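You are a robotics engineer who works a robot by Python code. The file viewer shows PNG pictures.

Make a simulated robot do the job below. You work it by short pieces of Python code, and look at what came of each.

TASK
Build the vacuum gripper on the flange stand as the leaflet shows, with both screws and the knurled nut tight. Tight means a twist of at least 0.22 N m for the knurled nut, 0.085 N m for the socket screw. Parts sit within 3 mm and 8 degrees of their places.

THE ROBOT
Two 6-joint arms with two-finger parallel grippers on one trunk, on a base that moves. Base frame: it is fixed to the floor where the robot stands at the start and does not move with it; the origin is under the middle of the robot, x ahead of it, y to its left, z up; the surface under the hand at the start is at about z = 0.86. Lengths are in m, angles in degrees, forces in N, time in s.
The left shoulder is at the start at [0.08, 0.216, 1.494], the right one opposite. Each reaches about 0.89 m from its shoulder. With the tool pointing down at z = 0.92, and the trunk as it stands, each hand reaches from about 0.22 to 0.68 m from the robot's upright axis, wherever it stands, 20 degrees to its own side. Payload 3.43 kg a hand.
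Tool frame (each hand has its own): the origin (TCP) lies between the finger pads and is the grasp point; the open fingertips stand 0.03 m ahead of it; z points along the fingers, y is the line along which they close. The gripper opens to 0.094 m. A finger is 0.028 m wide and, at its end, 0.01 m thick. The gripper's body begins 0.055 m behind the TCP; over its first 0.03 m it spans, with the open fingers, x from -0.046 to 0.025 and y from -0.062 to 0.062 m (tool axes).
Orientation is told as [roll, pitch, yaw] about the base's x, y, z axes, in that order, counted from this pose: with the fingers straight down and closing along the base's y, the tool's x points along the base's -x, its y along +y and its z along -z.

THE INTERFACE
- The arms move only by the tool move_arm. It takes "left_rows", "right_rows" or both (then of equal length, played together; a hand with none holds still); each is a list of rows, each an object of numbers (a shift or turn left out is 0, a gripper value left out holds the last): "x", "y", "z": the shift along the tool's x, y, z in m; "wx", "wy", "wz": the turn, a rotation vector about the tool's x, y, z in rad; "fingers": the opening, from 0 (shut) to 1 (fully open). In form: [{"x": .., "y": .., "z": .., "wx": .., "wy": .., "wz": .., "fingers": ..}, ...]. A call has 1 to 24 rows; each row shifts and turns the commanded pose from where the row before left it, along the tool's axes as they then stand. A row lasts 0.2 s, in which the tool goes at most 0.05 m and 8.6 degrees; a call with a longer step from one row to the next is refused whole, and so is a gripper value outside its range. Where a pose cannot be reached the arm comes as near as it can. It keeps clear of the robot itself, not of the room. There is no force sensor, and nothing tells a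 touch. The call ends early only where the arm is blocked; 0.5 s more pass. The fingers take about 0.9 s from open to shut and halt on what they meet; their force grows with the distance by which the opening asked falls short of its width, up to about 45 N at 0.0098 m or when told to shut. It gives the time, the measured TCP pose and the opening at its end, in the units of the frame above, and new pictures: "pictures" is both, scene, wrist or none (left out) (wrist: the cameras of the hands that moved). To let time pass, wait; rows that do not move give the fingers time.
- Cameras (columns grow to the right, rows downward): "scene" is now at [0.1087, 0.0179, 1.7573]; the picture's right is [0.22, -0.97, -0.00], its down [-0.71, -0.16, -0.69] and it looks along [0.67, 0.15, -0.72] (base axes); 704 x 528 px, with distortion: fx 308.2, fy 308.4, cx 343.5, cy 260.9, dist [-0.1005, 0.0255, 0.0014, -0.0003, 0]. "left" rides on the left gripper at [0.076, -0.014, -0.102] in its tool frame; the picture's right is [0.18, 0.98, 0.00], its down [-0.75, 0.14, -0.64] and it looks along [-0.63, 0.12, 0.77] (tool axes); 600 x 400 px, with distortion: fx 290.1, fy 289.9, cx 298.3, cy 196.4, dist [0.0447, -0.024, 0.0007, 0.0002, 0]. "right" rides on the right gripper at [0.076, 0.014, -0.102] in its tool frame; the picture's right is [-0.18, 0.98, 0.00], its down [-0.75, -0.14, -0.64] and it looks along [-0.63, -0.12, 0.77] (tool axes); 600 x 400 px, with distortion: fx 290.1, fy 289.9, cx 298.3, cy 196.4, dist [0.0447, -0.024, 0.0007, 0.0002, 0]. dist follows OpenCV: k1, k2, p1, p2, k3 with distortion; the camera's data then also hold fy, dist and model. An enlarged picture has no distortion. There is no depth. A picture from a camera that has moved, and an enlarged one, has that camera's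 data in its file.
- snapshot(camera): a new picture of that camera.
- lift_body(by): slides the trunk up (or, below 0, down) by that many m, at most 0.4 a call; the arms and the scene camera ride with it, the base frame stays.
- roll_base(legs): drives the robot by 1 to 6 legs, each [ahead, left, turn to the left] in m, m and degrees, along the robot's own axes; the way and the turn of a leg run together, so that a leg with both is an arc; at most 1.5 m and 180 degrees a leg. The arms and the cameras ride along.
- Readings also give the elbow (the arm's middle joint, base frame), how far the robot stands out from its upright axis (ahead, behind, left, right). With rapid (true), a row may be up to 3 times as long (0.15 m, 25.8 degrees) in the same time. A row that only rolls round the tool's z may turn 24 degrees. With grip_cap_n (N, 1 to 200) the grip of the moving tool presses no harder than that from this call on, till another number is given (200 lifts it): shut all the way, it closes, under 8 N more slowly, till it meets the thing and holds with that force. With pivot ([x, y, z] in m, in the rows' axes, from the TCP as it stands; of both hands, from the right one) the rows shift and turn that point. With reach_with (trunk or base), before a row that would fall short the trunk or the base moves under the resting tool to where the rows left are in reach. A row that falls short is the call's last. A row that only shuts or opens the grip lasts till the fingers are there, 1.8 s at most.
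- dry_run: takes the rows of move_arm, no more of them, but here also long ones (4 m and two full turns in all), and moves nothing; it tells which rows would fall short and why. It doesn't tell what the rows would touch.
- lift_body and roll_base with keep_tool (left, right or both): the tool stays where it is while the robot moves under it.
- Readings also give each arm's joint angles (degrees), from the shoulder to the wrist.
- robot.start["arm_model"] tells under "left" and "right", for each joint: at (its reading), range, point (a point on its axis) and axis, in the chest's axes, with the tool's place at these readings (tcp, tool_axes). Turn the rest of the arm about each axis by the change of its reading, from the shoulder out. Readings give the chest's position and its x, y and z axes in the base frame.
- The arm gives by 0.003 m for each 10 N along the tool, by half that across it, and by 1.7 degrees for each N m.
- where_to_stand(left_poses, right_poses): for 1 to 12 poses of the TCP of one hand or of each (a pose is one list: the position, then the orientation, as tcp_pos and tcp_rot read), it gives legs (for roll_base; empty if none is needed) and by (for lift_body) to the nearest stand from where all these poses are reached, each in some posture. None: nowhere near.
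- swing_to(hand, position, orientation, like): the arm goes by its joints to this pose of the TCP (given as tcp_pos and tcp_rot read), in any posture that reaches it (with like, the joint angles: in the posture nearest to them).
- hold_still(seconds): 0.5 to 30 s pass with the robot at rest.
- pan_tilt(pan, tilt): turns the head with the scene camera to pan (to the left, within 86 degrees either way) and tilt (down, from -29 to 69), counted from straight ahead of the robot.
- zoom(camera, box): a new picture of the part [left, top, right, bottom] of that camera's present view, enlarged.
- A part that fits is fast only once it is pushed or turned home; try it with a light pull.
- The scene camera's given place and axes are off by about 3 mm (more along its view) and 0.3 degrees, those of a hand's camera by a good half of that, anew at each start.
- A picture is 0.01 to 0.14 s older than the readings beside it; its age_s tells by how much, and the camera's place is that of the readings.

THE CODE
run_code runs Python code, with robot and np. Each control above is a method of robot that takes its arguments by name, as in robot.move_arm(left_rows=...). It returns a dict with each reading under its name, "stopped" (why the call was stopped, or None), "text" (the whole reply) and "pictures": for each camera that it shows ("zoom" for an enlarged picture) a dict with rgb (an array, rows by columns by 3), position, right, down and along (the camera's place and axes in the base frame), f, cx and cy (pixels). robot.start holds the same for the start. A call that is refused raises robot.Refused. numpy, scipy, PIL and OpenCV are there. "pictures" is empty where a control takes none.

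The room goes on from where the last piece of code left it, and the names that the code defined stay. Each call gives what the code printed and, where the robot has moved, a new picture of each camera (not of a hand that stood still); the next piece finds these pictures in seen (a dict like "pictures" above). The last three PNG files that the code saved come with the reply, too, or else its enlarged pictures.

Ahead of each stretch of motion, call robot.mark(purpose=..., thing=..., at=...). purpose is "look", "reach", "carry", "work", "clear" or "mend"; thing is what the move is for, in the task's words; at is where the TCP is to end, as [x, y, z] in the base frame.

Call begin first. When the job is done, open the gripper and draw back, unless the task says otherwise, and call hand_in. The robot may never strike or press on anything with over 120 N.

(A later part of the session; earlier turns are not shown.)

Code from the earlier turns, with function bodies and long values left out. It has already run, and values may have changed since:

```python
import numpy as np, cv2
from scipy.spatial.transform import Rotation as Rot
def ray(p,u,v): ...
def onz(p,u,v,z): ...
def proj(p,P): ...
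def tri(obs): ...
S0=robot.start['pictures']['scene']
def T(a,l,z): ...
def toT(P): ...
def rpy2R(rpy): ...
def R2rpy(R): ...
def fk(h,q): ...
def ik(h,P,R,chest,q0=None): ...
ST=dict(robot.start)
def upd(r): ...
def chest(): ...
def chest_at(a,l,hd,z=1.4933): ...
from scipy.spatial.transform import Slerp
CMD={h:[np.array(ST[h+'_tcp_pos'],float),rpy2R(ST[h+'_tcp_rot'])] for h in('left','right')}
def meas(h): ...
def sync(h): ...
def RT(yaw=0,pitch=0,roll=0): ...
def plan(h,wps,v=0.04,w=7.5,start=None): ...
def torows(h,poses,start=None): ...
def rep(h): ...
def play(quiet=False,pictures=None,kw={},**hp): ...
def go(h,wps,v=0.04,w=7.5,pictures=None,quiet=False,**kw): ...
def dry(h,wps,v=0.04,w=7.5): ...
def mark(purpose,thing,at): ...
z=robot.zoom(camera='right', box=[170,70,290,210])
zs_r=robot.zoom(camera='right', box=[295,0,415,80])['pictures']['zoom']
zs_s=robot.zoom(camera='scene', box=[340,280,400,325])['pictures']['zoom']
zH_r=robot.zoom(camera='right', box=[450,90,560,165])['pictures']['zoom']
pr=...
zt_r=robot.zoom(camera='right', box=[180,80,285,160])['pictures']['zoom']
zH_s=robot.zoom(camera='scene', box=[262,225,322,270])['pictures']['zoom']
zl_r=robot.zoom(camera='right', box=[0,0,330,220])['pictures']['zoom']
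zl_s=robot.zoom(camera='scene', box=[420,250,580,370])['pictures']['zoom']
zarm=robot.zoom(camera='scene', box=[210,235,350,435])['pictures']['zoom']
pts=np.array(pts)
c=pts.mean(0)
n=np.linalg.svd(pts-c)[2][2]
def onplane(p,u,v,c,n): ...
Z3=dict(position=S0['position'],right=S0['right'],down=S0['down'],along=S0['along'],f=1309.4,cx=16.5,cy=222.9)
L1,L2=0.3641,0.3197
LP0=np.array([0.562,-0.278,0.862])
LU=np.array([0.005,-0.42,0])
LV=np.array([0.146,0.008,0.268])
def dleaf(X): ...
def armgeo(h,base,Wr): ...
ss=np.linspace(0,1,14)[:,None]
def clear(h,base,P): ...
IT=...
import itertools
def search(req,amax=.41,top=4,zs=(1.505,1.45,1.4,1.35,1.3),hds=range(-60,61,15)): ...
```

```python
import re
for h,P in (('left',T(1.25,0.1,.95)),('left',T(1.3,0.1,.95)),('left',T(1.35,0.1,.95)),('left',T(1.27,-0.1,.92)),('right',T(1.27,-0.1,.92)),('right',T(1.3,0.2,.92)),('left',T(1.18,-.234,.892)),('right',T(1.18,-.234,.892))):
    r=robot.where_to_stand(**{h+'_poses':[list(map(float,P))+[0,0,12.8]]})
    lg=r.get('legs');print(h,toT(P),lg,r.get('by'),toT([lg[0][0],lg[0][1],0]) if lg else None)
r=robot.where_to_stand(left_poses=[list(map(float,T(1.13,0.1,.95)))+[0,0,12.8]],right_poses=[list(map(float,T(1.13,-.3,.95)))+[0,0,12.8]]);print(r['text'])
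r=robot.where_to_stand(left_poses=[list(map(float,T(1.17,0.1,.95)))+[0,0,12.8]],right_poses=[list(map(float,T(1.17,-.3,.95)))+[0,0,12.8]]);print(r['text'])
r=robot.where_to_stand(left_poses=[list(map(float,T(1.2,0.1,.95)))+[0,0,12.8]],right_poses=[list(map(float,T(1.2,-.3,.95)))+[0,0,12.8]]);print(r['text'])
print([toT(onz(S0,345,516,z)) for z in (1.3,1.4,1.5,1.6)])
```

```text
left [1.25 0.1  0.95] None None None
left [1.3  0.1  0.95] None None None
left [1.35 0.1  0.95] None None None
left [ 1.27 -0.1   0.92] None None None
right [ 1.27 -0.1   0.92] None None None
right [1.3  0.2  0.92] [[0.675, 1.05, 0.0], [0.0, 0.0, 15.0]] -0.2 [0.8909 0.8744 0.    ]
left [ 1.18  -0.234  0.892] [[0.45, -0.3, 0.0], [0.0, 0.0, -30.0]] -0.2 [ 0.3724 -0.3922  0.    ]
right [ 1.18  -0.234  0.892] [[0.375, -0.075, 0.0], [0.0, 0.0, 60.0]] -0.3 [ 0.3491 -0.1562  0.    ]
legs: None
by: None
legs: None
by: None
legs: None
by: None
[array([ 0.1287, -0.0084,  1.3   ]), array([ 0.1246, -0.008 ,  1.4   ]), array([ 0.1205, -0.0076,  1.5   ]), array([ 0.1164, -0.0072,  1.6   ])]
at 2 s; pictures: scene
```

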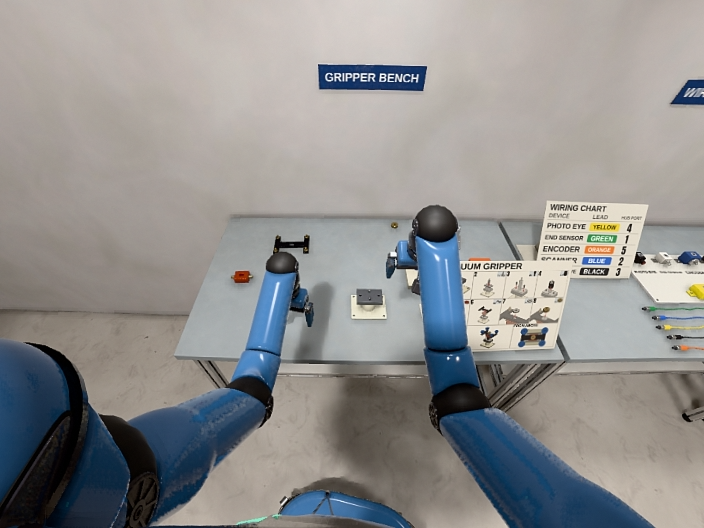

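```python
def base_T():
    x,y,h=ST['robot x, y, heading'];t=toT([x,y,0]);return np.array([t[0],t[1],h-12.8])
def leg_to(a,l,hd):
    x,y,h=ST['robot x, y, heading'];P=T(a,l,0);d=np.array([P[0]-x,P[1]-y]);t=12.8+hd-h
    ang=np.radians(h+t/2);c,s=np.cos(ang),np.sin(ang);k=1 if abs(t)<1e-3 else np.radians(t/2)/np.sin(np.radians(t/2))
    return [float(k*(c*d[0]+s*d[1])),float(k*(-s*d[0]+c*d[1])),float(t)]
lg=leg_to(.395,-.12,0);print(lg)
mark('reach','post plate',T(1.02,-.15,1.21))
r=upd(robot.roll_base(legs=[lg]));print(r['text']);print(base_T())
r=upd(robot.pan_tilt(pan=-8,tilt=62))
sync('left');sync('right');rep('left');rep('right')
```

```text
[0.4068534788287867, -0.07799353431451106, 13.0]
time: 7.1
left_tcp_pos: [0.8996, 0.3701, 1.0]
left_tcp_rot: [0.0, 0.2, 13.4]
left_finger_gap: 0.0941
left_joint angles: [7.0, 23.0, 0.0, 79.1, 0.0, -102.0, -7.0]
left_elbow: [0.6006, 0.2599, 1.177]
right_tcp_pos: [1.0274, 0.0859, 1.2087]
right_tcp_rot: [0.3, -19.9, 25.8]
right_finger_gap: 0.0936
right_joint angles: [-19.4, 36.1, 0.0, 94.7, -2.4, -110.8, 5.7]
right_elbow: [0.743, -0.0874, 1.2241]
trunk travel left (down, up): [-0.826, 0.014]
robot x, y, heading: [0.4068, -0.0298, 13.4]
stands out: [0.663, 0.411, 0.341, 0.328]
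chest position: [0.4108, -0.0295, 1.4939]
chest axes: [[0.9727, 0.2319, -0.0008], [-0.2319, 0.9727, 0.0001], [0.0008, 0.0001, 1.0]]
head pan, tilt: [12.9, 46.3]
[ 0.3901 -0.1192  0.6   ]
left t 8.3 T [0.9588 0.1617 1.0003] rot [0.0, 0.1, 13.4] gap 0.0941 err mm [0. 0. 0.] deg [0. 0. 0.] q [7.0, 23.0, 0.0, 79.1, 0.0, -102.1, -7.0] chest z 1.4942  
right t 8.3 T [ 1.0204 -0.1444  1.21  ] rot [0.2, -20.1, 25.9] gap 0.0936 err mm [0. 0. 0.] deg [0. 0. 0.] q [-19.4, 36.1, 0.0, 94.7, -2.4, -110.8, 5.7] chest z 1.4942
at 8 s; pictures: scene, right, left
```

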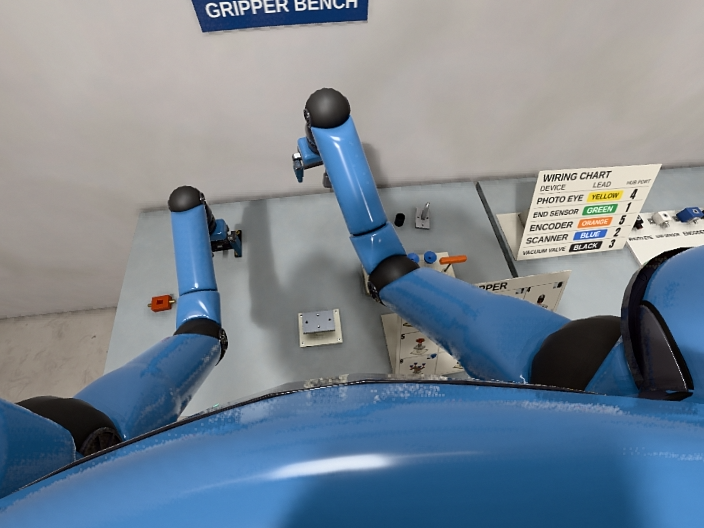

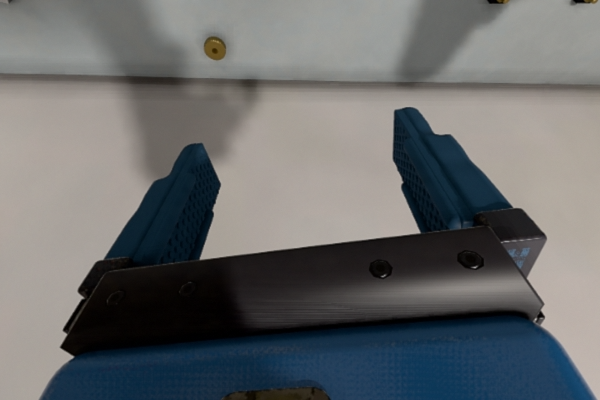

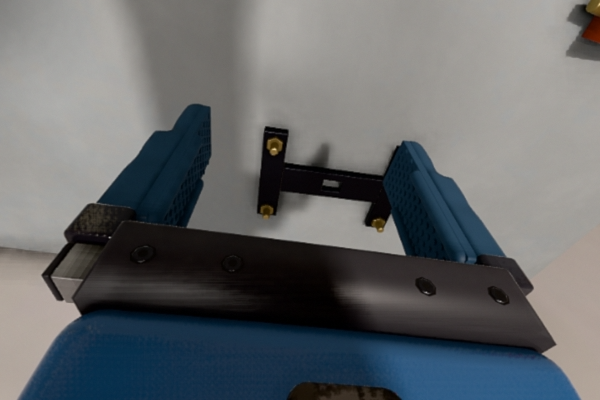

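```python
def zoom(cam,box):
    r=robot.zoom(camera=cam,box=[int(round(b)) for b in box]);p=r['pictures']['zoom'];p['cam']=cam;return p
def zat(cam,Pt,w=None,pic=None):
    "zoom round a point told in the bench frame"
    pic=pic or robot.snapshot(camera=cam)['pictures'][cam]
    u,v=proj(pic,T(*Pt));H,W=pic['rgb'].shape[:2];w=w or W/6;h=w*H/W
    u=np.clip(u,w/2,W-w/2);v=np.clip(v,h/2,H-h/2)
    return zoom(cam,[u-w/2,v-h/2,u+w/2,v+h/2])
S2=seen['scene'];R2=seen['right'];L2p=seen['left']
p2_post=zoom('scene',[385,193,445,238])
p2_fl=zoom('scene',[290,303,350,348])
p2_drv=zoom('scene',[400,238,476,295])
```

```text
at 8 s; pictures: 051_zoom.png, 052_zoom.png, 053_zoom.png
```

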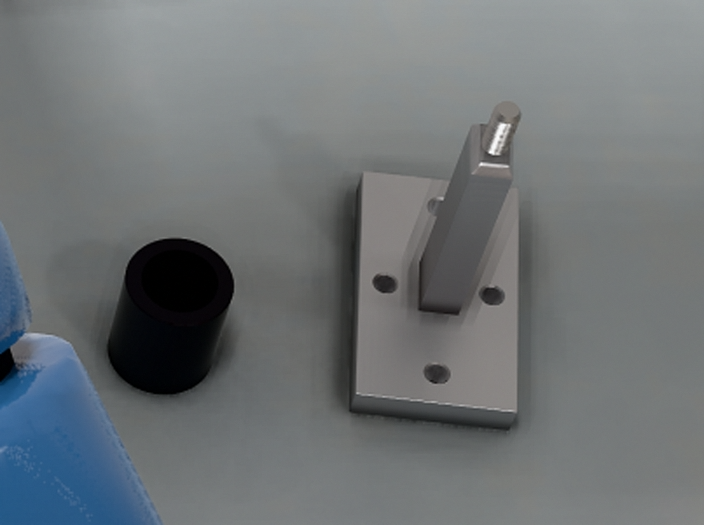

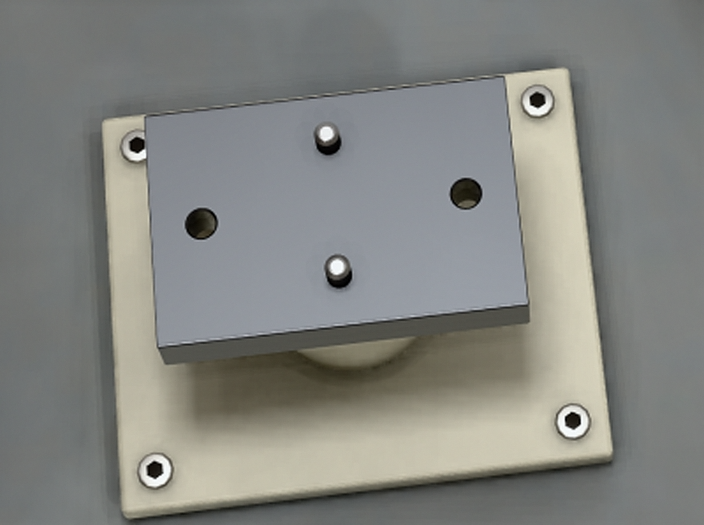

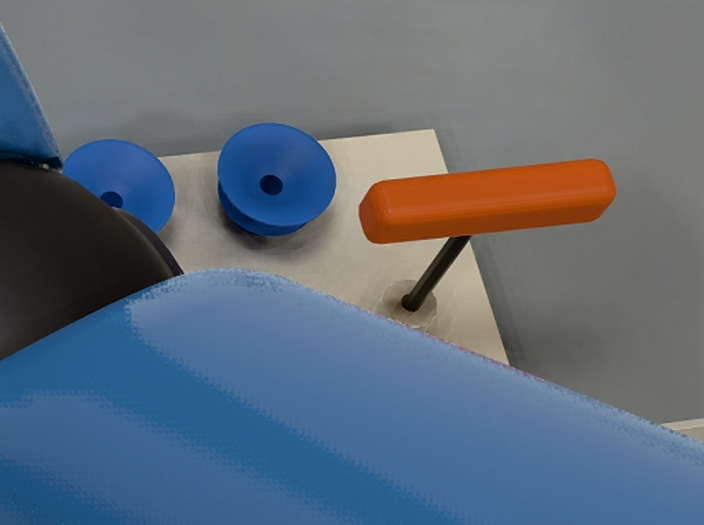

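```python
fl2=dict(hl=(201,223),hr=(466,193),pf=(327,134),pn=(337,267),fl=(145,116),fr=(504,76),nr=(528,305),nl=(158,348),bs=(537,100))
for k,(a,b) in pr.items():
    X,e=tri([(zs_s,*a),(p2_fl,*fl2[k])]);X2,e2=tri([(zs_s,*a),(zs_r,*b),(p2_fl,*fl2[k])]);print(k,toT(X),e,toT(X2),e2)
for k,(a,b) in dict(hL=((479,132),(385,283)),hR=((512,139),(492,295)),hN=((494,156),(437,373)),tip=((518,71),(508,111)),cNL=((468,160),(354,395)),cNR=((519,168),(517,411)),cFL=((472,107),(363,171)),sl=((415,118),(180,281))).items():
    X,e=tri([(Z3,*a),(p2_post,*b)]);print(k,toT(X),e,toT(onz(p2_post,*b,.87)))
print('nut',toT(tri([(Z3,234,67),(R2,215,50)])[0]),tri([(Z3,234,67),(R2,215,50)])[1])
print('drv top far',toT(tri([(Z3,606,210),(p2_drv,490,168)])[0]), 'hole',toT(onz(p2_drv,410,305,.885)))
```

```text
hl [ 0.7394 -0.0612  0.9304] [0.0, 0.0] [ 0.7392 -0.0613  0.9322] [0.001, 0.0013, 0.0004]
hr [ 0.7385 -0.1234  0.9303] [0.0, 0.0] [ 0.7382 -0.1234  0.9319] [0.0008, 0.001, 0.0002]
pf [ 0.7544 -0.0926  0.9384] [0.0001, 0.0001] [ 0.7543 -0.0928  0.9397] [0.0008, 0.0011, 0.0004]
pn [ 0.7224 -0.092   0.9387] [0.0002, 0.0002] [ 0.7226 -0.0922  0.9395] [0.0007, 0.0012, 0.0005]
fl [ 0.7672 -0.0498  0.9301] [0.0001, 0.0001] [ 0.7667 -0.05    0.9323] [0.001, 0.0013, 0.0003]
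fr [ 0.7659 -0.1356  0.9301] [0.0, 0.0] [ 0.7655 -0.1357  0.9319] [0.0009, 0.0011, 0.0003]
nr [ 0.71   -0.1346  0.9309] [0.0001, 0.0001] [ 0.7099 -0.1346  0.9325] [0.0009, 0.0012, 0.0004]
nl [ 0.7114 -0.049   0.9301] [0.0002, 0.0002] [ 0.7115 -0.0492  0.9319] [0.0012, 0.0017, 0.0007]
bs [ 0.7787 -0.1446  0.8707] [0.0009, 0.0009] [ 0.7782 -0.1444  0.8726] [0.0012, 0.0008, 0.0007]
hL [ 1.0771 -0.4655  0.8759] [0.0004, 0.0004] [ 1.0811 -0.4682  0.87  ]
hR [ 1.0714 -0.498   0.8718] [0.0005, 0.0005] [ 1.0725 -0.4993  0.87  ]
hN [ 1.0444 -0.4732  0.874 ] [0.0008, 0.0008] [ 1.0468 -0.4756  0.87  ]
tip [ 1.0764 -0.4828  0.955 ] [0.0009, 0.0009] [ 1.1404 -0.5224  0.87  ]
cNL [ 1.042  -0.448   0.8708] [0.0008, 0.0008] [ 1.0423 -0.4491  0.87  ]
cNR [ 1.0288 -0.4939  0.8727] [0.0007, 0.0007] [ 1.0304 -0.4958  0.87  ]
cFL [ 1.1273 -0.4734  0.8648] [0.0005, 0.0005] [ 1.1234 -0.4719  0.87  ]
sl [ 1.0672 -0.3947  0.903 ] [0.0014, 0.0014] [ 1.0899 -0.4067  0.87  ]
nut [ 1.1765 -0.2331  0.8769] [0.001, 0.001]
drv top far [ 0.8532 -0.4845  0.9946] hole [ 0.8589 -0.4947  0.885 ]
at 8 s; pictures: none, as the robot has not moved
```

```python
RZT=Rot.from_euler('z',-12.8,degrees=True).as_matrix()
def curbase():
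    c=toT(ST['chest position']);ax=np.array(ST['chest axes'][0]);return (c[0],c[1],np.degrees(np.arctan2(ax[1],ax[0]))-12.8,c[2])
def check(h,poses,base=None):
    base=base or curbase();out=[]
    for p,R,f in poses:
        P=toT(p);Rt=RZT@R;Wr=P-.205*Rt[:,2];g=armgeo(h,base,Wr)
        if g is None: out.append((-1,0,0,0));continue
        S,E,fa,yaw,d,r=g;u=(Wr-E)/np.linalg.norm(Wr-E)
        j6=np.degrees(np.arccos(u@Rt[:,2]))
        arm=min(dleaf(S+ss*(E-S)).min()-.06,dleaf(E+ss*(Wr-E)).min()-.042)
        hp=np.array([[x,y,z] for x in(-.046,.025) for y in(-.062,.062) for z in(-.055,-.12)]+[[.1,y,z] for y in(-.035,.035) for z in(-.085,-.13)]+[[0,.057,.03],[0,-.057,.03]])
        hand=min(dleaf(P+hp@Rt.T).min(),dleaf(P+ss*(Wr-P)).min()-.045)
        out.append((arm,hand,j6,r))
    o=np.array(out);print(h,'n',len(o),'arm clear %.3f@%d hand clear %.3f@%d max j6 %.0f@%d max r %.3f'%(o[:,0].min(),o[:,0].argmin(),o[:,1].min(),o[:,1].argmin(),o[:,2].max(),o[:,2].argmax(),o[:,3].max()))
    return o
from scipy.interpolate import CubicSpline
def spline(h,wps,v=0.04,w=7.5,start=None,n=None,ease=True):
    "one flowing path through the way points (p,R,f)"
    p,R=start if start is not None else CMD[h]
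    Ps=[p];Rs=[R];fs=[None]
    for wp in wps: Ps.append(np.array(wp.get('p',Ps[-1]),float));Rs.append(wp.get('R',Rs[-1]));fs.append(wp.get('f'))
    Ps=np.array(Ps)
    seg=[max(np.linalg.norm(Ps[i+1]-Ps[i])/v,np.degrees(Rot.from_matrix(Rs[i].T@Rs[i+1]).magnitude())/w,1e-3) for i in range(len(wps))]
    t=np.r_[0,np.cumsum(seg)]
    from scipy.interpolate import PchipInterpolator
    cs=PchipInterpolator(t,Ps) if len(t)>2 else (lambda x: Ps[0]+(Ps[1]-Ps[0])*x/t[-1])
    sl=Slerp(t,Rot.from_matrix(np.array(Rs)))
    N=n or int(np.ceil(t[-1]))+(1 if ease else 0)
    while True:
        sp=np.ones(N)
        if ease and N>2: sp[0]=.6;sp[-1]=.5
        ts=np.minimum(np.cumsum(sp)/sp.sum()*t[-1],t[-1])
        out=[(cs(x),sl(x).as_matrix(),fs[min(int(np.searchsorted(t,x-1e-9)),len(fs)-1)]) for x in ts]
        rw=torows(h,out,(p,R))
        if all(np.linalg.norm([r['x'],r['y'],r['z']])<.049 and np.degrees(np.linalg.norm([r['wx'],r['wy'],r['wz']]))<8.5 for r in rw): return out
        N+=1
def dryp(h,poses):
    print(robot.dry_run(**{h+'_rows':torows(h,poses)[:24]})['text'])
POST=np.array([1.0768,-.4838]);FL=np.array([.7388,-.0923,.930]);FLY=-1.0
pr_=spline('right',[dict(p=T(1.07,-.38,1.12),R=RT(-10,-8),f=.5),dict(p=T(*POST,1.04),R=RT(-15.4),f=.5)])
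print(check('right',pr_));dryp('right',pr_)
pl_=spline('left',[dict(p=T(.79,.07,1.08),R=RT(-75,-20),f=.35)],n=len(pr_))
check('left',pl_);dryp('left',pl_)
```

```text
right n 11 arm clear 0.034@0 hand clear 0.244@0 max j6 104@1 max r 0.669
[[  0.0342   0.2437 104.3031   0.52  ]
 [  0.0348   0.2441 104.3254   0.5272]
 [  0.0361   0.2467 103.8148   0.5368]
 [  0.0383   0.2486 102.8233   0.5485]
 [  0.0416   0.2501 101.3938   0.5619]
 [  0.0461   0.2513  99.5555   0.5769]
 [  0.0523   0.2525  97.3189   0.593 ]
 [  0.0621   0.2545  94.6096   0.6122]
 [  0.0761   0.2564  90.6861   0.6337]
 [  0.0983   0.259   85.0127   0.6569]
 [  0.1164   0.2606  80.909    0.6689]]
every row is in reach
left n 11 arm clear 0.337@0 hand clear 0.302@10 max j6 112@10 max r 0.558
left hand would fall short: row 10 (row 10: joint 5 at its end (1 is at the shoulder); short by 0.02 m and 7.0 degrees; no clear posture reaches the last pose from here; it does with the base 0.071 m ahead and 0.071 to the left; it does with the tool turned by [14.0, -4.0, 4.0] degrees about the base axes; with reach_with the robot looks for a place from which the rows are in reach)
at 8 s; pictures: scene
```

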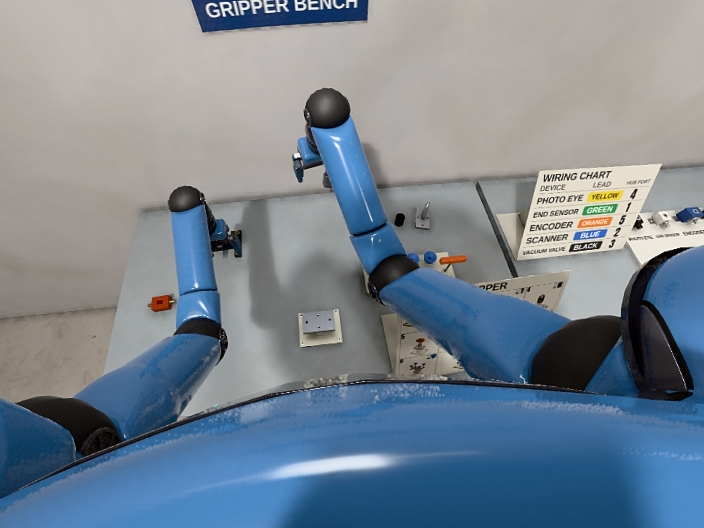

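```python
pl_=spline('left',[dict(p=T(.87,.07,1.06),R=RT(-30,0),f=.3)],n=len(pr_))
check('left',pl_);dryp('left',pl_)
mark('reach','post plate',T(*POST,1.04))
r=play(right=pr_,left=pl_)
p3_r=zat('right',[1.0768,-.4838,.90],w=170)
S3=robot.snapshot(camera='scene')['pictures']['scene']
p3_tray=zat('scene',[.875,-.33,.9],w=80,pic=S3)
```

```text
left n 11 arm clear 0.315@10 hand clear 0.314@10 max j6 112@10 max r 0.565
left hand would fall short: row 9, 10 (row 9: joint 5 at its end (1 is at the shoulder); short by 0.007 m and 1.0 degrees; no clear posture reaches the last pose from here; it does with the base -0.071 m ahead and 0.071 to the left; it does with the tool turned by [14.0, -4.0, 0.0] degrees about the base axes; with reach_with the robot looks for a place from which the rows are in reach)
right t 10.7 T [ 1.0771 -0.4411  1.0757] rot [-0.1, -3.5, -0.1] gap 0.0473 err mm [ 0.3 42.7 35.7] deg [-0.2 -3.5  2.5] q [10.6, 44.2, 0.0, 56.1, -0.2, -96.8, 3.0] chest z 1.4942  
left t 10.7 T [0.8875 0.0881 1.0457] rot [0.1, -0.3, -11.0] gap 0.0288 err mm [ 17.5  18.1 -14.3] deg [ 0.  -0.3  6.2] q [-1.8, 12.5, 0.0, 103.0, 0.0, -115.2, -22.7] chest z 1.4942
at 11 s; pictures: scene, right, left, 060_zoom.png, 062_zoom.png
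```

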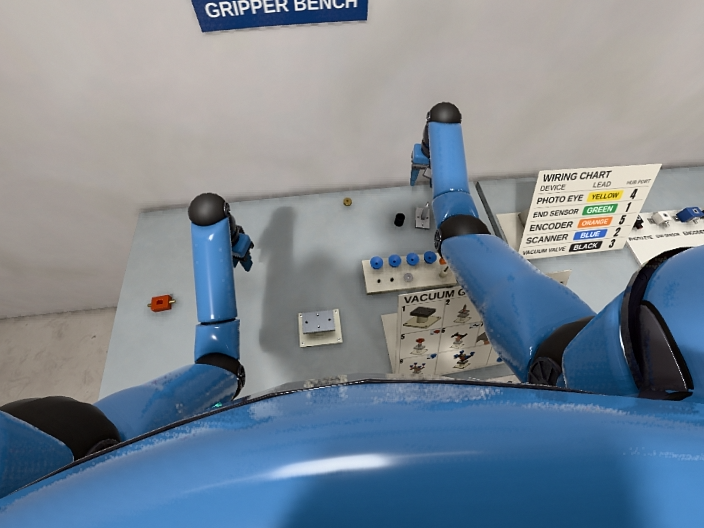

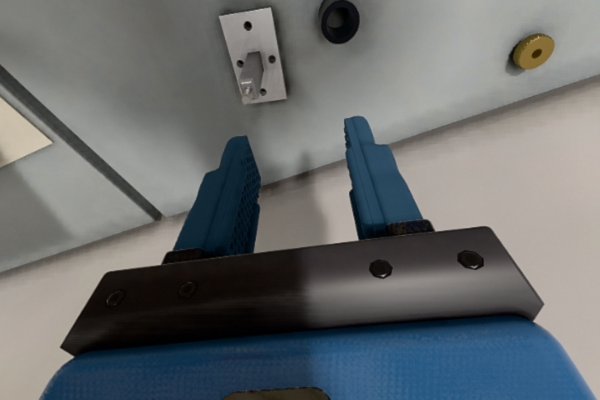

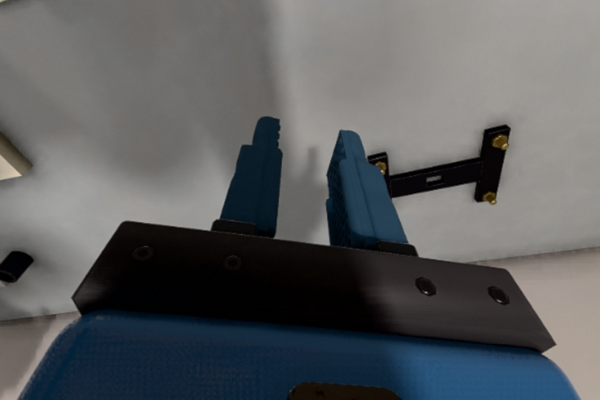

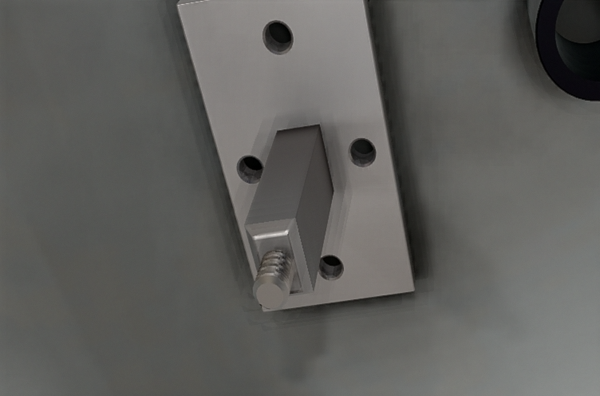

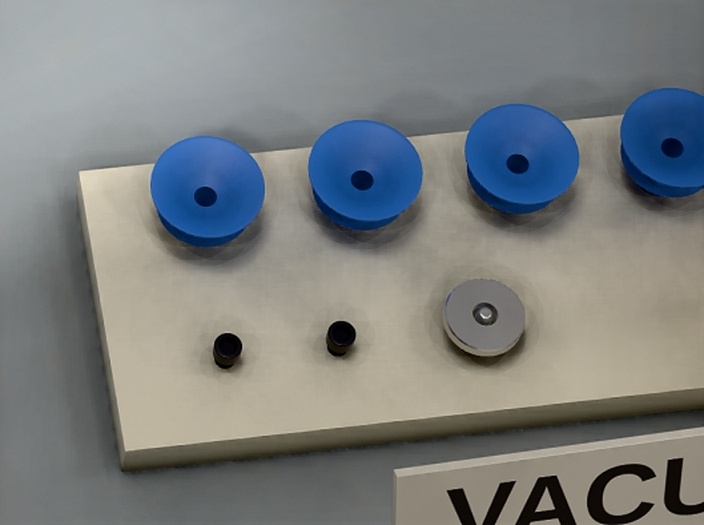

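```python
print(r['text'])
print([np.round(1000*toT(meas('right')[0]-p[0]),1) for p in pr_[7:]])
print([np.round(1000*toT(meas('left')[0]-p[0]),1) for p in pl_[7:]])
CMD['right']=list(pr_[8][:2]);sync('left')
_play=play
def play(quiet=False,pictures=None,kw={},force=False,**hp):
    if not force:
        for h in hp:
            t=robot.dry_run(**{h+'_rows':torows(h,hp[h])[:24]})['text']
            if 'every row is in reach' not in t: raise RuntimeError(t)
    r=_play(quiet=quiet,pictures=pictures,kw=kw,**hp)
    for ln in r['text'].split('\n'):
        if 'short' in ln or 'block' in ln: print('!!',ln)
    return r
o3=dict(hN=(278,37),hL=(362,152),hR=(250,169),hF=(331,267),tip=(271,294))
o2=dict(hL=(385,283),hR=(492,295),hN=(437,373),tip=(508,111),hF=(436,205))
for k in o3:
    X,e=tri([(p2_post,*o2[k]),(p3_r,*o3[k])]);print(k,toT(X),e,toT(onz(p3_r,*o3[k],.87)))
for k,(a,b,c) in dict(s1=((337,294),(371,175),(227,347)),s2=((383,294),(263,192),(341,335)),c1=((331,241),(412,294),(205,196)),c2=((393,242),(272,317),(362,180)),trNL=((291,330),(458,66),(124,451)),trFL=((276,236),(527,280),(79,171))).items():
    X,e=tri([(Z3,*a),(zt_r,*b),(p3_tray,*c)]);print(k,toT(X),e)
X,e=tri([(zt_r,129,221),(p3_tray,485,314)]);print('washer peg',toT(X),e)
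X,e=tri([(S0,436.6,261.8),(p3_tray,393,469)]);print('leaflet corner',toT(X),e)
```

```text
time: 10.7
left_tcp_pos: [0.8459, 0.2825, 1.0457]
left_tcp_rot: [0.1, -0.3, -11.0]
left_finger_gap: 0.0288
left_joint angles: [-1.8, 12.5, 0.0, 103.0, 0.0, -115.2, -22.7]
left_elbow: [0.552, 0.2217, 1.1481]
left hand out of reach, approached as far as the arm can: row 9 (row 9: joint 5 at its end (1 is at the shoulder); short by 0.008 m and 2.0 degrees)
right_tcp_pos: [1.1481, -0.1915, 1.0757]
right_tcp_rot: [-0.1, -3.5, -0.1]
right_finger_gap: 0.0473
right_joint angles: [10.6, 44.2, 0.0, 56.1, -0.2, -96.8, 3.0]
right_elbow: [0.8158, -0.2055, 1.2637]
left joints allow a turn about the tool's z of: [150.0, -190.0]
right joints allow a turn about the tool's z of: [170.0, -170.0]
trunk travel left (down, up): [-0.826, 0.014]
robot x, y, heading: [0.4068, -0.0299, 13.4]
stands out: [0.725, 0.411, 0.341, 0.38]
chest position: [0.4091, -0.0304, 1.4942]
chest axes: [[0.9727, 0.2319, -0.0003], [-0.2319, 0.9727, -0.0003], [0.0003, 0.0004, 1.0]]
head pan, tilt: [-8.1, 62.0]
[array([  4.2, -32.1, -26.3]), array([ 1.9, -1.4, -3.2]), array([ 0.6, 28.2, 22.4]), array([ 0.3, 42.7, 35.7])]
[array([-4.5, -4.6,  0.5]), array([ 4.3,  4.5, -5.4]), array([ 13.1,  13.5, -11.3]), array([ 17.5,  18.1, -14.3])]
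hN [ 1.0478 -0.4769  0.8684] [0.0006, 0.0006] [ 1.0473 -0.4771  0.87  ]
hL [ 1.0828 -0.47    0.8671] [0.0007, 0.0007] [ 1.0818 -0.4701  0.87  ]
hR [ 1.0737 -0.501   0.8681] [0.0009, 0.0009] [ 1.073  -0.5013  0.87  ]
hF [ 1.1087 -0.493   0.8682] [0.0014, 0.0014] [ 1.1076 -0.4938  0.87  ]
tip [ 1.0787 -0.4858  0.9518] [0.0006, 0.0006] [ 1.1077 -0.5149  0.87  ]
s1 [ 0.8492 -0.2829  0.8952] [0.001, 0.0011, 0.0003]
s2 [ 0.8486 -0.3227  0.8951] [0.0007, 0.0009, 0.0002]
c1 [ 0.9036 -0.2848  0.9038] [0.0007, 0.0011, 0.0008]
c2 [ 0.9025 -0.3404  0.904 ] [0.0012, 0.0014, 0.0005]
trNL [ 0.8224 -0.2428  0.8795] [0.0022, 0.002, 0.0004]
trFL [ 0.9318 -0.2448  0.8803] [0.0022, 0.0021, 0.0001]
washer peg [ 0.849  -0.3738  0.897 ] [0.0006, 0.0006]
leaflet corner [ 0.715  -0.2744  1.1199] [0.0014, 0.0014]
at 11 s; pictures: none, as the robot has not moved
```

```python
POST=np.array([1.0775,-.4852])
mark('reach','post plate',T(*POST,.935))
r=play(right=spline('right',[dict(p=T(*POST,1.035),R=RT(-15.4),f=.4)]))
p4_r=zat('right',[*POST,.90],w=170)
r=upd(robot.lift_body(by=-.10));sync('left');sync('right');rep('right');rep('left')
p5_r=zat('right',[*POST,.89],w=220)
```

```text
right t 11.8 T [ 1.0794 -0.4853  1.0356] rot [0.1, 0.0, -2.4] gap 0.038 err mm [ 1.9 -0.1  0.6] deg [ 0.1 -0.   0.2] q [14.6, 52.1, 0.0, 33.6, 0.0, -85.7, 1.2] chest z 1.4942  
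right t 13.5 T [ 1.0775 -0.4862  0.9353] rot [0.1, 0.0, -2.4] gap 0.038 err mm [0. 0. 0.] deg [0. 0. 0.] q [14.6, 51.9, 0.0, 34.0, 0.0, -85.9, 1.2] chest z 1.3934  
left t 13.5 T [0.8885 0.0875 0.9466] rot [0.1, -0.3, -11.0] gap 0.0288 err mm [0. 0. 0.] deg [0. 0. 0.] q [-1.8, 12.5, 0.0, 103.0, 0.0, -115.2, -22.6] chest z 1.3934
at 14 s; pictures: scene, right, left, 067_zoom.png, 070_zoom.png
```

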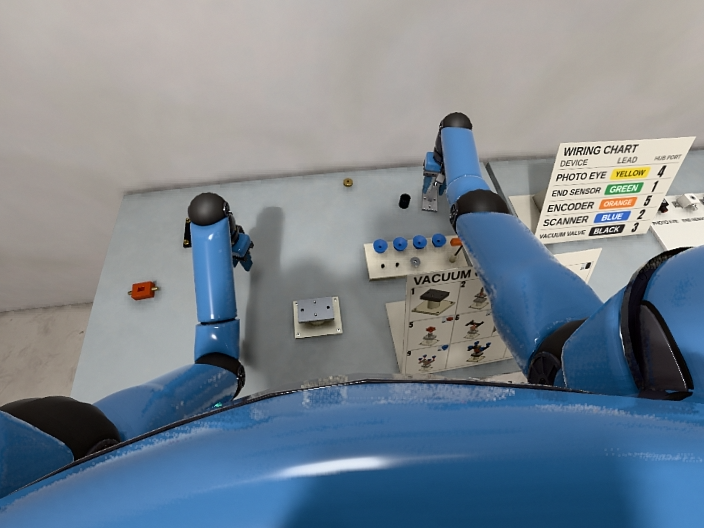

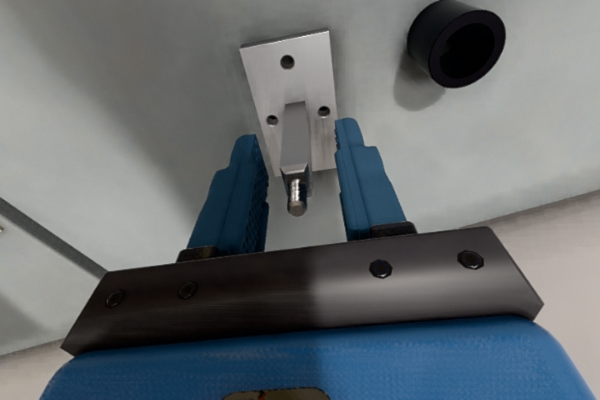

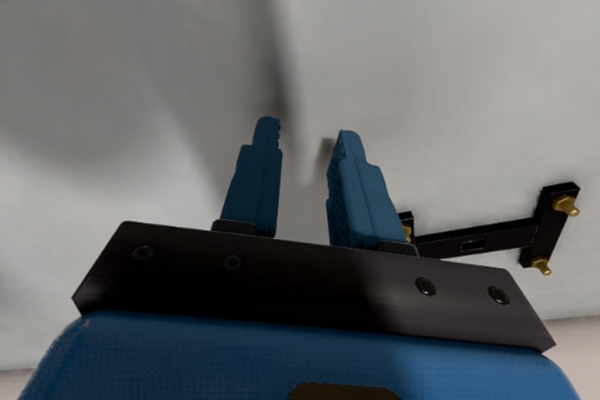

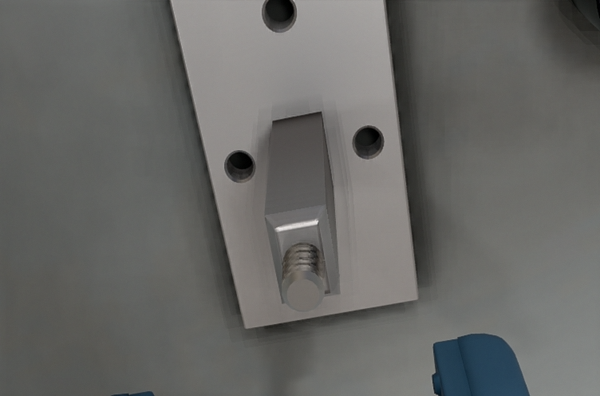

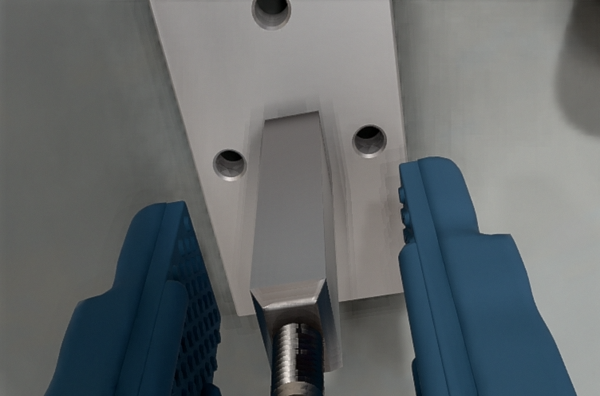

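```python
def totool(h,X): p,R=meas(h);return R.T@(np.array(X)-p)
o4=dict(hN=(279,13),hL=(368,142),hR=(239,166),tip=(303,294))
o5=dict(hN=(271,11),hL=(369,141),hR=(230,165))
for k in o5:
    X,e=tri([(p5_r,*o5[k]),(p4_r,*o4[k]),(p3_r,*o3[k])]);print(k,toT(X),e,totool('right',onz(p5_r,*o5[k],.870)))
R5=robot.snapshot(camera='right')['pictures']['right']
p5_sl=zoom('right',[385,0,535,100])
S5=robot.snapshot(camera='scene')['pictures']['scene']
p5_s=zat('scene',[1.075,-.44,.9],w=70,pic=S5)
```

```text
hN [ 1.0466 -0.4762  0.8736] [0.0005, 0.0005, 0.0002] [0.0318 0.0007 0.0653]
hL [ 1.0813 -0.4695  0.8706] [0.0005, 0.0007, 0.0005] [0.0007 0.0166 0.0653]
hR [ 1.0722 -0.5001  0.8722] [0.0004, 0.0005, 0.0005] [ 0.0009 -0.0155  0.0653]
at 14 s; pictures: 073_zoom.png, 075_zoom.png
```

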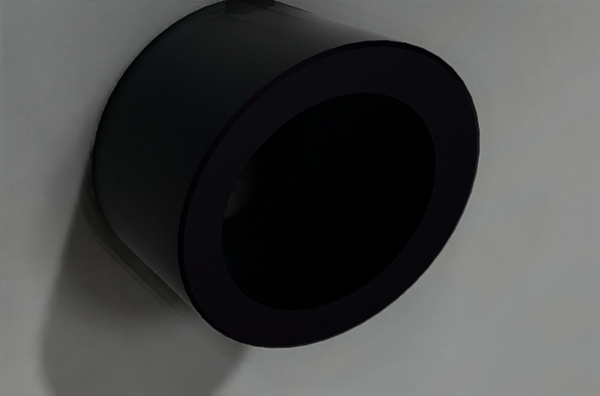

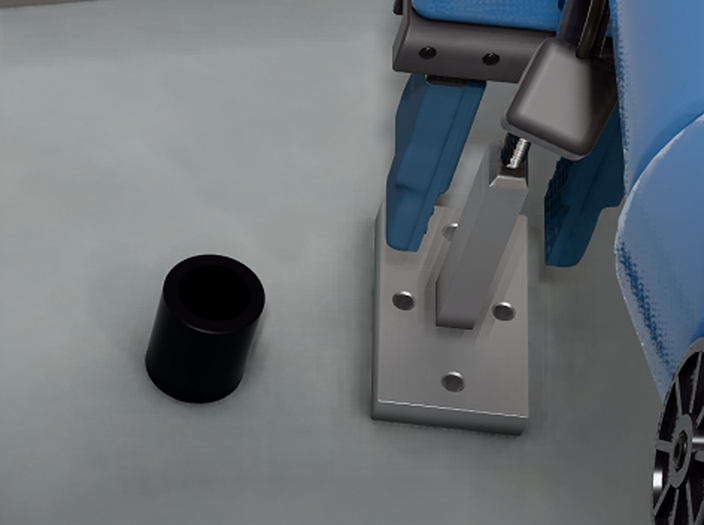

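```python
def grip(h,f,cap=None,n=1):
    kw={} if cap is None else dict(grip_cap_n=cap)
    r=upd(robot.move_arm(**{h+'_rows':[dict(fingers=float(f))]+[{}]*(n-1)},**kw));rep(h);return r
r=grip('right',0,cap=200)
mark('carry','post plate',T(FL[0],FL[1],1.022))
r=upd(robot.lift_body(by=.113));sync('left');sync('right');rep('right');rep('left')
p6_r=zoom('right',[200,20,390,147])
pr_=spline('right',[dict(p=T(1.0,-.27,1.075),R=RT(25)),dict(p=T(.86,-.125,1.06),R=RT(65)),dict(p=T(FL[0],FL[1],1.025),R=RT(90+FLY))])
print(check('right',pr_));dryp('right',pr_)
```

```text
right t 14.3 T [ 1.0777 -0.4862  0.9351] rot [0.1, 0.0, -2.4] gap 0.0158 err mm [ 0.2 -0.  -0.2] deg [0. 0. 0.] q [14.7, 51.9, 0.0, 34.0, 0.0, -85.9, 1.2] chest z 1.3934  
right t 16.3 T [ 1.0786 -0.4855  1.0475] rot [0.1, 0.0, -2.4] gap 0.0158 err mm [0. 0. 0.] deg [0. 0. 0.] q [14.6, 51.6, 0.0, 34.8, 0.0, -86.4, 1.3] chest z 1.5066  
left t 16.3 T [0.8887 0.0872 1.059 ] rot [0.1, -0.2, -11.0] gap 0.0288 err mm [0. 0. 0.] deg [0. 0. 0.] q [-1.9, 12.5, 0.0, 103.2, 0.0, -115.3, -22.6] chest z 1.5066  
right n 16 arm clear 0.021@7 hand clear 0.078@14 max j6 108@12 max r 0.660
[[  0.1097   0.259   83.9594   0.6602]
 [  0.0844   0.2529  89.2272   0.6427]
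 [  0.0653   0.2445  93.2437   0.626 ]
 [  0.05     0.2291  96.4773   0.6101]
 [  0.0377   0.2132  99.1205   0.5951]
 [  0.0284   0.1968 101.2688   0.5808]
 [  0.0226   0.1799 102.9798   0.5672]
 [  0.021    0.1631 104.3261   0.5544]
 [  0.0242   0.1479 105.3687   0.5423]
 [  0.0317   0.1343 106.2017   0.5301]
 [  0.0375   0.1213 106.9405   0.5168]
 [  0.0442   0.1066 107.6884   0.5009]
 [  0.052    0.0908 108.029    0.4837]
 [  0.0624   0.0797 107.445    0.4689]
 [  0.0752   0.0775 106.129    0.4568]
 [  0.0827   0.079  105.2735   0.4518]]
every row is in reach
at 16 s; pictures: scene, right, left, 078_zoom.png
```

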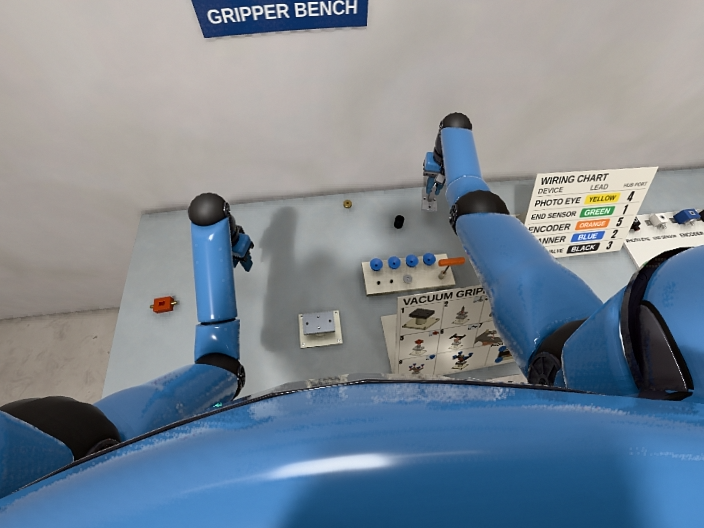

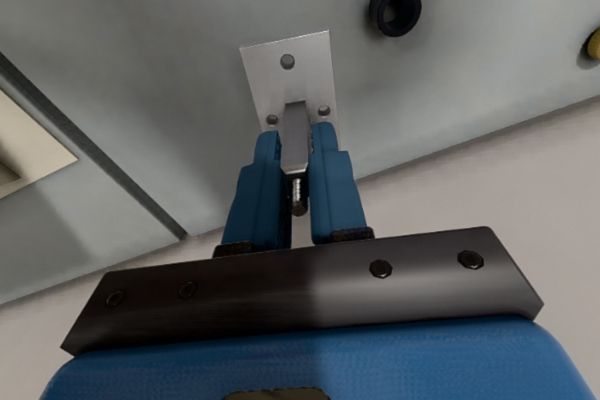

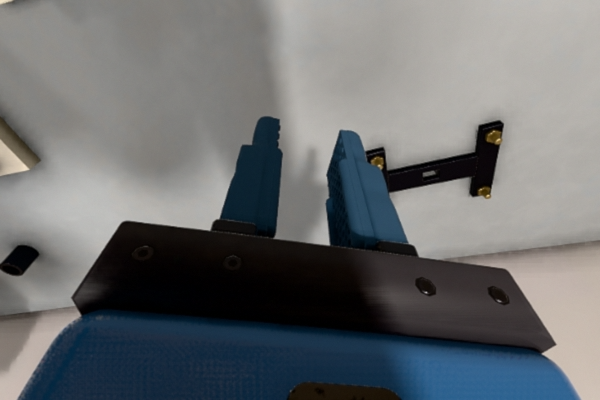

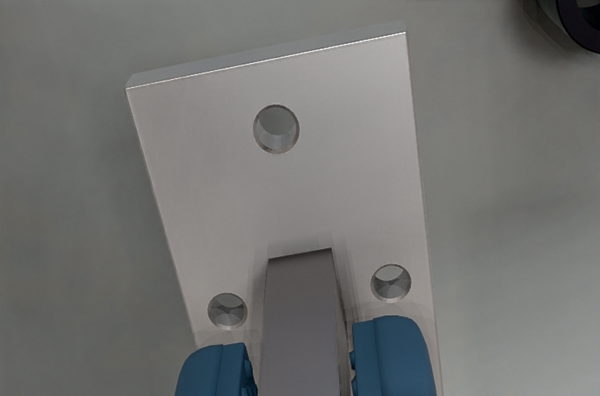

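```python
p6b=zoom('right',[210,110,390,260])
p6c=zoom('left',[190,100,430,260])
```

```text
at 16 s; pictures: 081_zoom.png, 082_zoom.png
```

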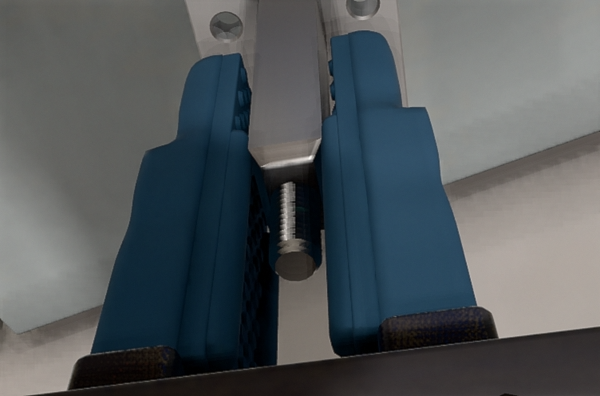

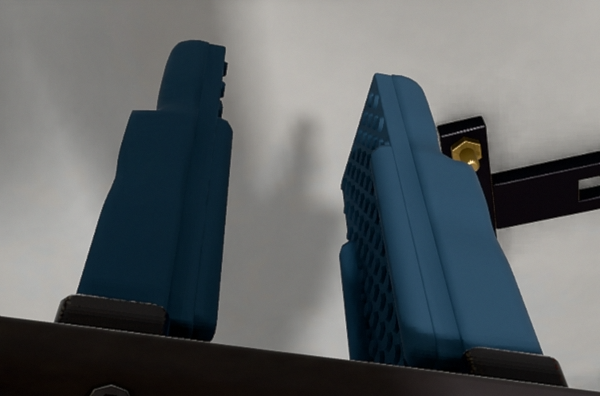

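```python
def ontool(h,pic,u,v,axis,val,pose=None):
    p,R=pose or meas(h);o,d=ray(pic,u,v);o=R.T@(o-p);d=R.T@d;return o+d*(val-o[axis])/d[axis]
for n,(u,v) in dict(tipnear=(375,73),tipfar=(342,188),rimnear=(375,150),rimfar=(345,245),basenear=(412,368)).items():
    print(n,ontool('left',p6c,u,v,1,.0144),ontool('left',p6c,u,v,1,.0155),ontool('left',p6c,u,v,1,.0128))
for n,(u,v) in dict(tipL=(225,44),bump=(227,70),rimL=(233,128),rimLb=(216,335),tipR=(375,73),rimR=(372,160),outR=(425,90),outL=(168,60),stepL=(131,111),stepR=(478,157)).items():
    print(n,ontool('left',p6c,u,v,0,.011),ontool('left',p6c,u,v,0,.014))
h6=dict(hN=(276,129),hL=(391,282),hR=(227,311))
for k in h6: print(k,ontool('right',p6_r,*h6[k],2,.0651))
print(ontool('right',p6_r,126,89,2,.0651),ontool('right',p6_r,407,32,2,.0651))
pr_=spline('right',[dict(p=T(1.03,-.27,1.11),R=RT(25)),dict(p=T(.88,-.10,1.075),R=RT(65)),dict(p=T(FL[0],FL[1],1.025),R=RT(90+FLY))])
check('right',pr_)
mark('carry','post plate',T(FL[0],FL[1],1.025))
r=play(right=pr_)
p7_r=zoom('right',[200,0,400,133])
```

```text
tipnear [0.0227 0.0144 0.0107] [0.0206 0.0155 0.0151] [0.0257 0.0128 0.0043]
tipfar [-0.0011  0.0144  0.0091] [-0.0041  0.0155  0.0134] [0.0032 0.0128 0.0027]
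rimnear [ 0.0166  0.0144 -0.0044] [ 0.0143  0.0155 -0.0006] [ 0.02    0.0128 -0.01  ]
rimfar [-0.0034  0.0144 -0.0053] [-0.0065  0.0155 -0.0015] [ 0.0011  0.0128 -0.0108]
basenear [ 0.0147  0.0144 -0.0484] [ 0.0123  0.0155 -0.0463] [ 0.0182  0.0128 -0.0515]
tipL [ 0.011  -0.0115  0.0369] [ 0.014  -0.0117  0.0304]
bump [ 0.011  -0.0106  0.0255] [ 0.014  -0.0107  0.0196]
rimL [ 0.011  -0.0085  0.0045] [ 0.014  -0.0088 -0.0004]
rimLb [ 0.011  -0.0087 -0.0438] [ 0.014  -0.0089 -0.0465]
tipR [0.011  0.0206 0.0355] [0.014  0.019  0.0292]
rimR [0.011  0.0161 0.0013] [ 0.014   0.0147 -0.0034]
outR [0.011  0.031  0.0316] [0.014  0.0289 0.0254]
outL [ 0.011  -0.0221  0.0255] [ 0.014  -0.0218  0.0196]
stepL [ 0.011  -0.0262  0.0047] [ 0.014  -0.0256 -0.0002]
stepR [0.011  0.0372 0.0081] [0.014  0.0348 0.003 ]
hN [0.0337 0.0015 0.0651]
hL [0.0026 0.0174 0.0651]
hR [ 0.0026 -0.0149  0.0651]
[ 0.0445 -0.0219  0.0651] [0.0442 0.0254 0.0651]
right n 17 arm clear 0.027@9 hand clear 0.079@16 max j6 108@12 max r 0.662
right t 20.2 T [ 0.7389 -0.0889  1.0234] rot [-0.2, 0.4, 101.6] gap 0.0 err mm [ 0.1  3.4 -1.6] deg [-0.4 -0.3 -0.2] q [-42.4, 2.6, 0.0, 109.2, -0.5, -111.9, -45.9] chest z 1.5058
at 20 s; pictures: scene, right, 085_zoom.png
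```

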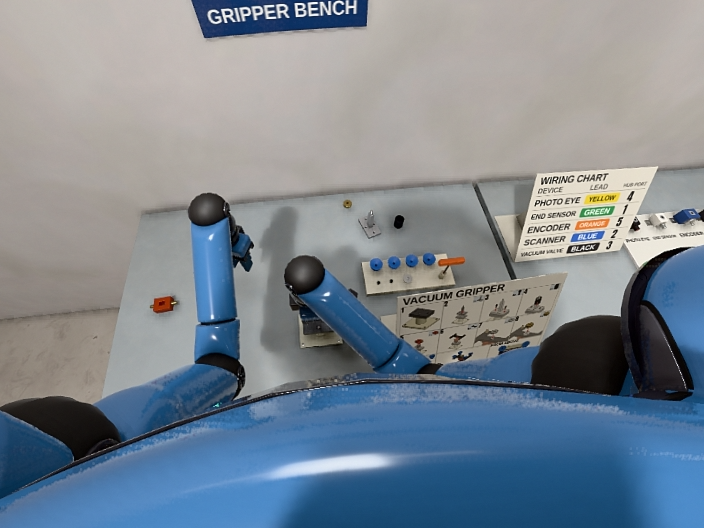

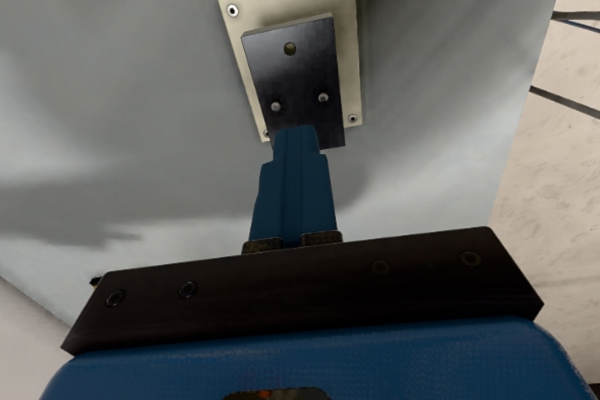

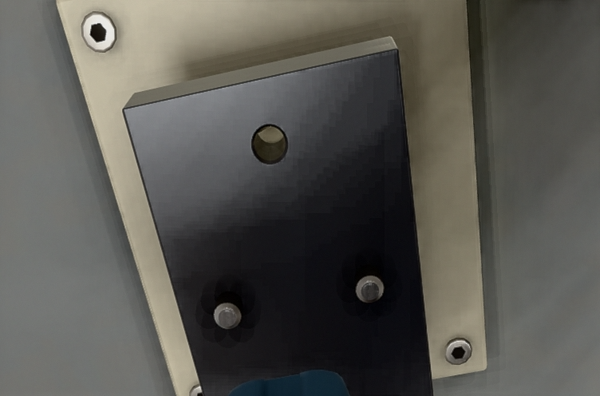

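```python
def zoom(cam,box):
    r=upd(robot.zoom(camera=cam,box=[int(round(b)) for b in box]));p=r['pictures']['zoom'];p['cam']=cam
    p['st']={k:v for k,v in r.items() if k not in('pictures','text')};return p
def snap(cam):
    r=upd(robot.snapshot(camera=cam));p=r['pictures'][cam];p['cam']=cam
    p['st']={k:v for k,v in r.items() if k not in('pictures','text')};return p
p8_s=zoom('scene',[335,192,415,252]);print(p8_s['st'].keys())
rep('right');rep('left')
p8_r=zoom('right',[200,0,400,133]);p8_l=snap('left')
for h,p in (('right',p8_r),('left',p8_l)):
    P,R=meas(h);print(h,R.T@(p['position']-P),R.T@p['right'],R.T@p['down'],R.T@p['along'])
p8_f=zoom('right',[230,110,370,260])
```

```text
dict_keys(['stopped', '8.65 times; it has an f, cx and cy of its own'])
right t 20.2 T [ 0.7389 -0.0889  1.0234] rot [-0.2, 0.4, 101.6] gap 0.0 err mm [ 0.1  3.4 -1.6] deg [-0.4 -0.3 -0.2] q [-42.4, 2.6, 0.0, 109.2, -0.5, -111.9, -45.9] chest z 1.5058  
left t 20.2 T [0.8878 0.0869 1.059 ] rot [0.1, -0.3, -11.0] gap 0.0288 err mm [-0.9 -0.3  0. ] deg [-0.  -0.1 -0. ] q [-1.9, 12.5, 0.0, 103.2, 0.0, -115.3, -22.6] chest z 1.5058  
right [ 0.0759  0.0145 -0.1031] [-0.1861  0.9826 -0.0008] [-0.7533 -0.1433 -0.6419] [-0.6307 -0.1188  0.7669]
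left [ 0.0761 -0.0136 -0.1043] [0.1823 0.9833 0.0019] [-0.7538  0.141  -0.6418] [-0.6313  0.1156  0.7668]
at 20 s; pictures: 087_zoom.png, 088_zoom.png, 090_zoom.png
```

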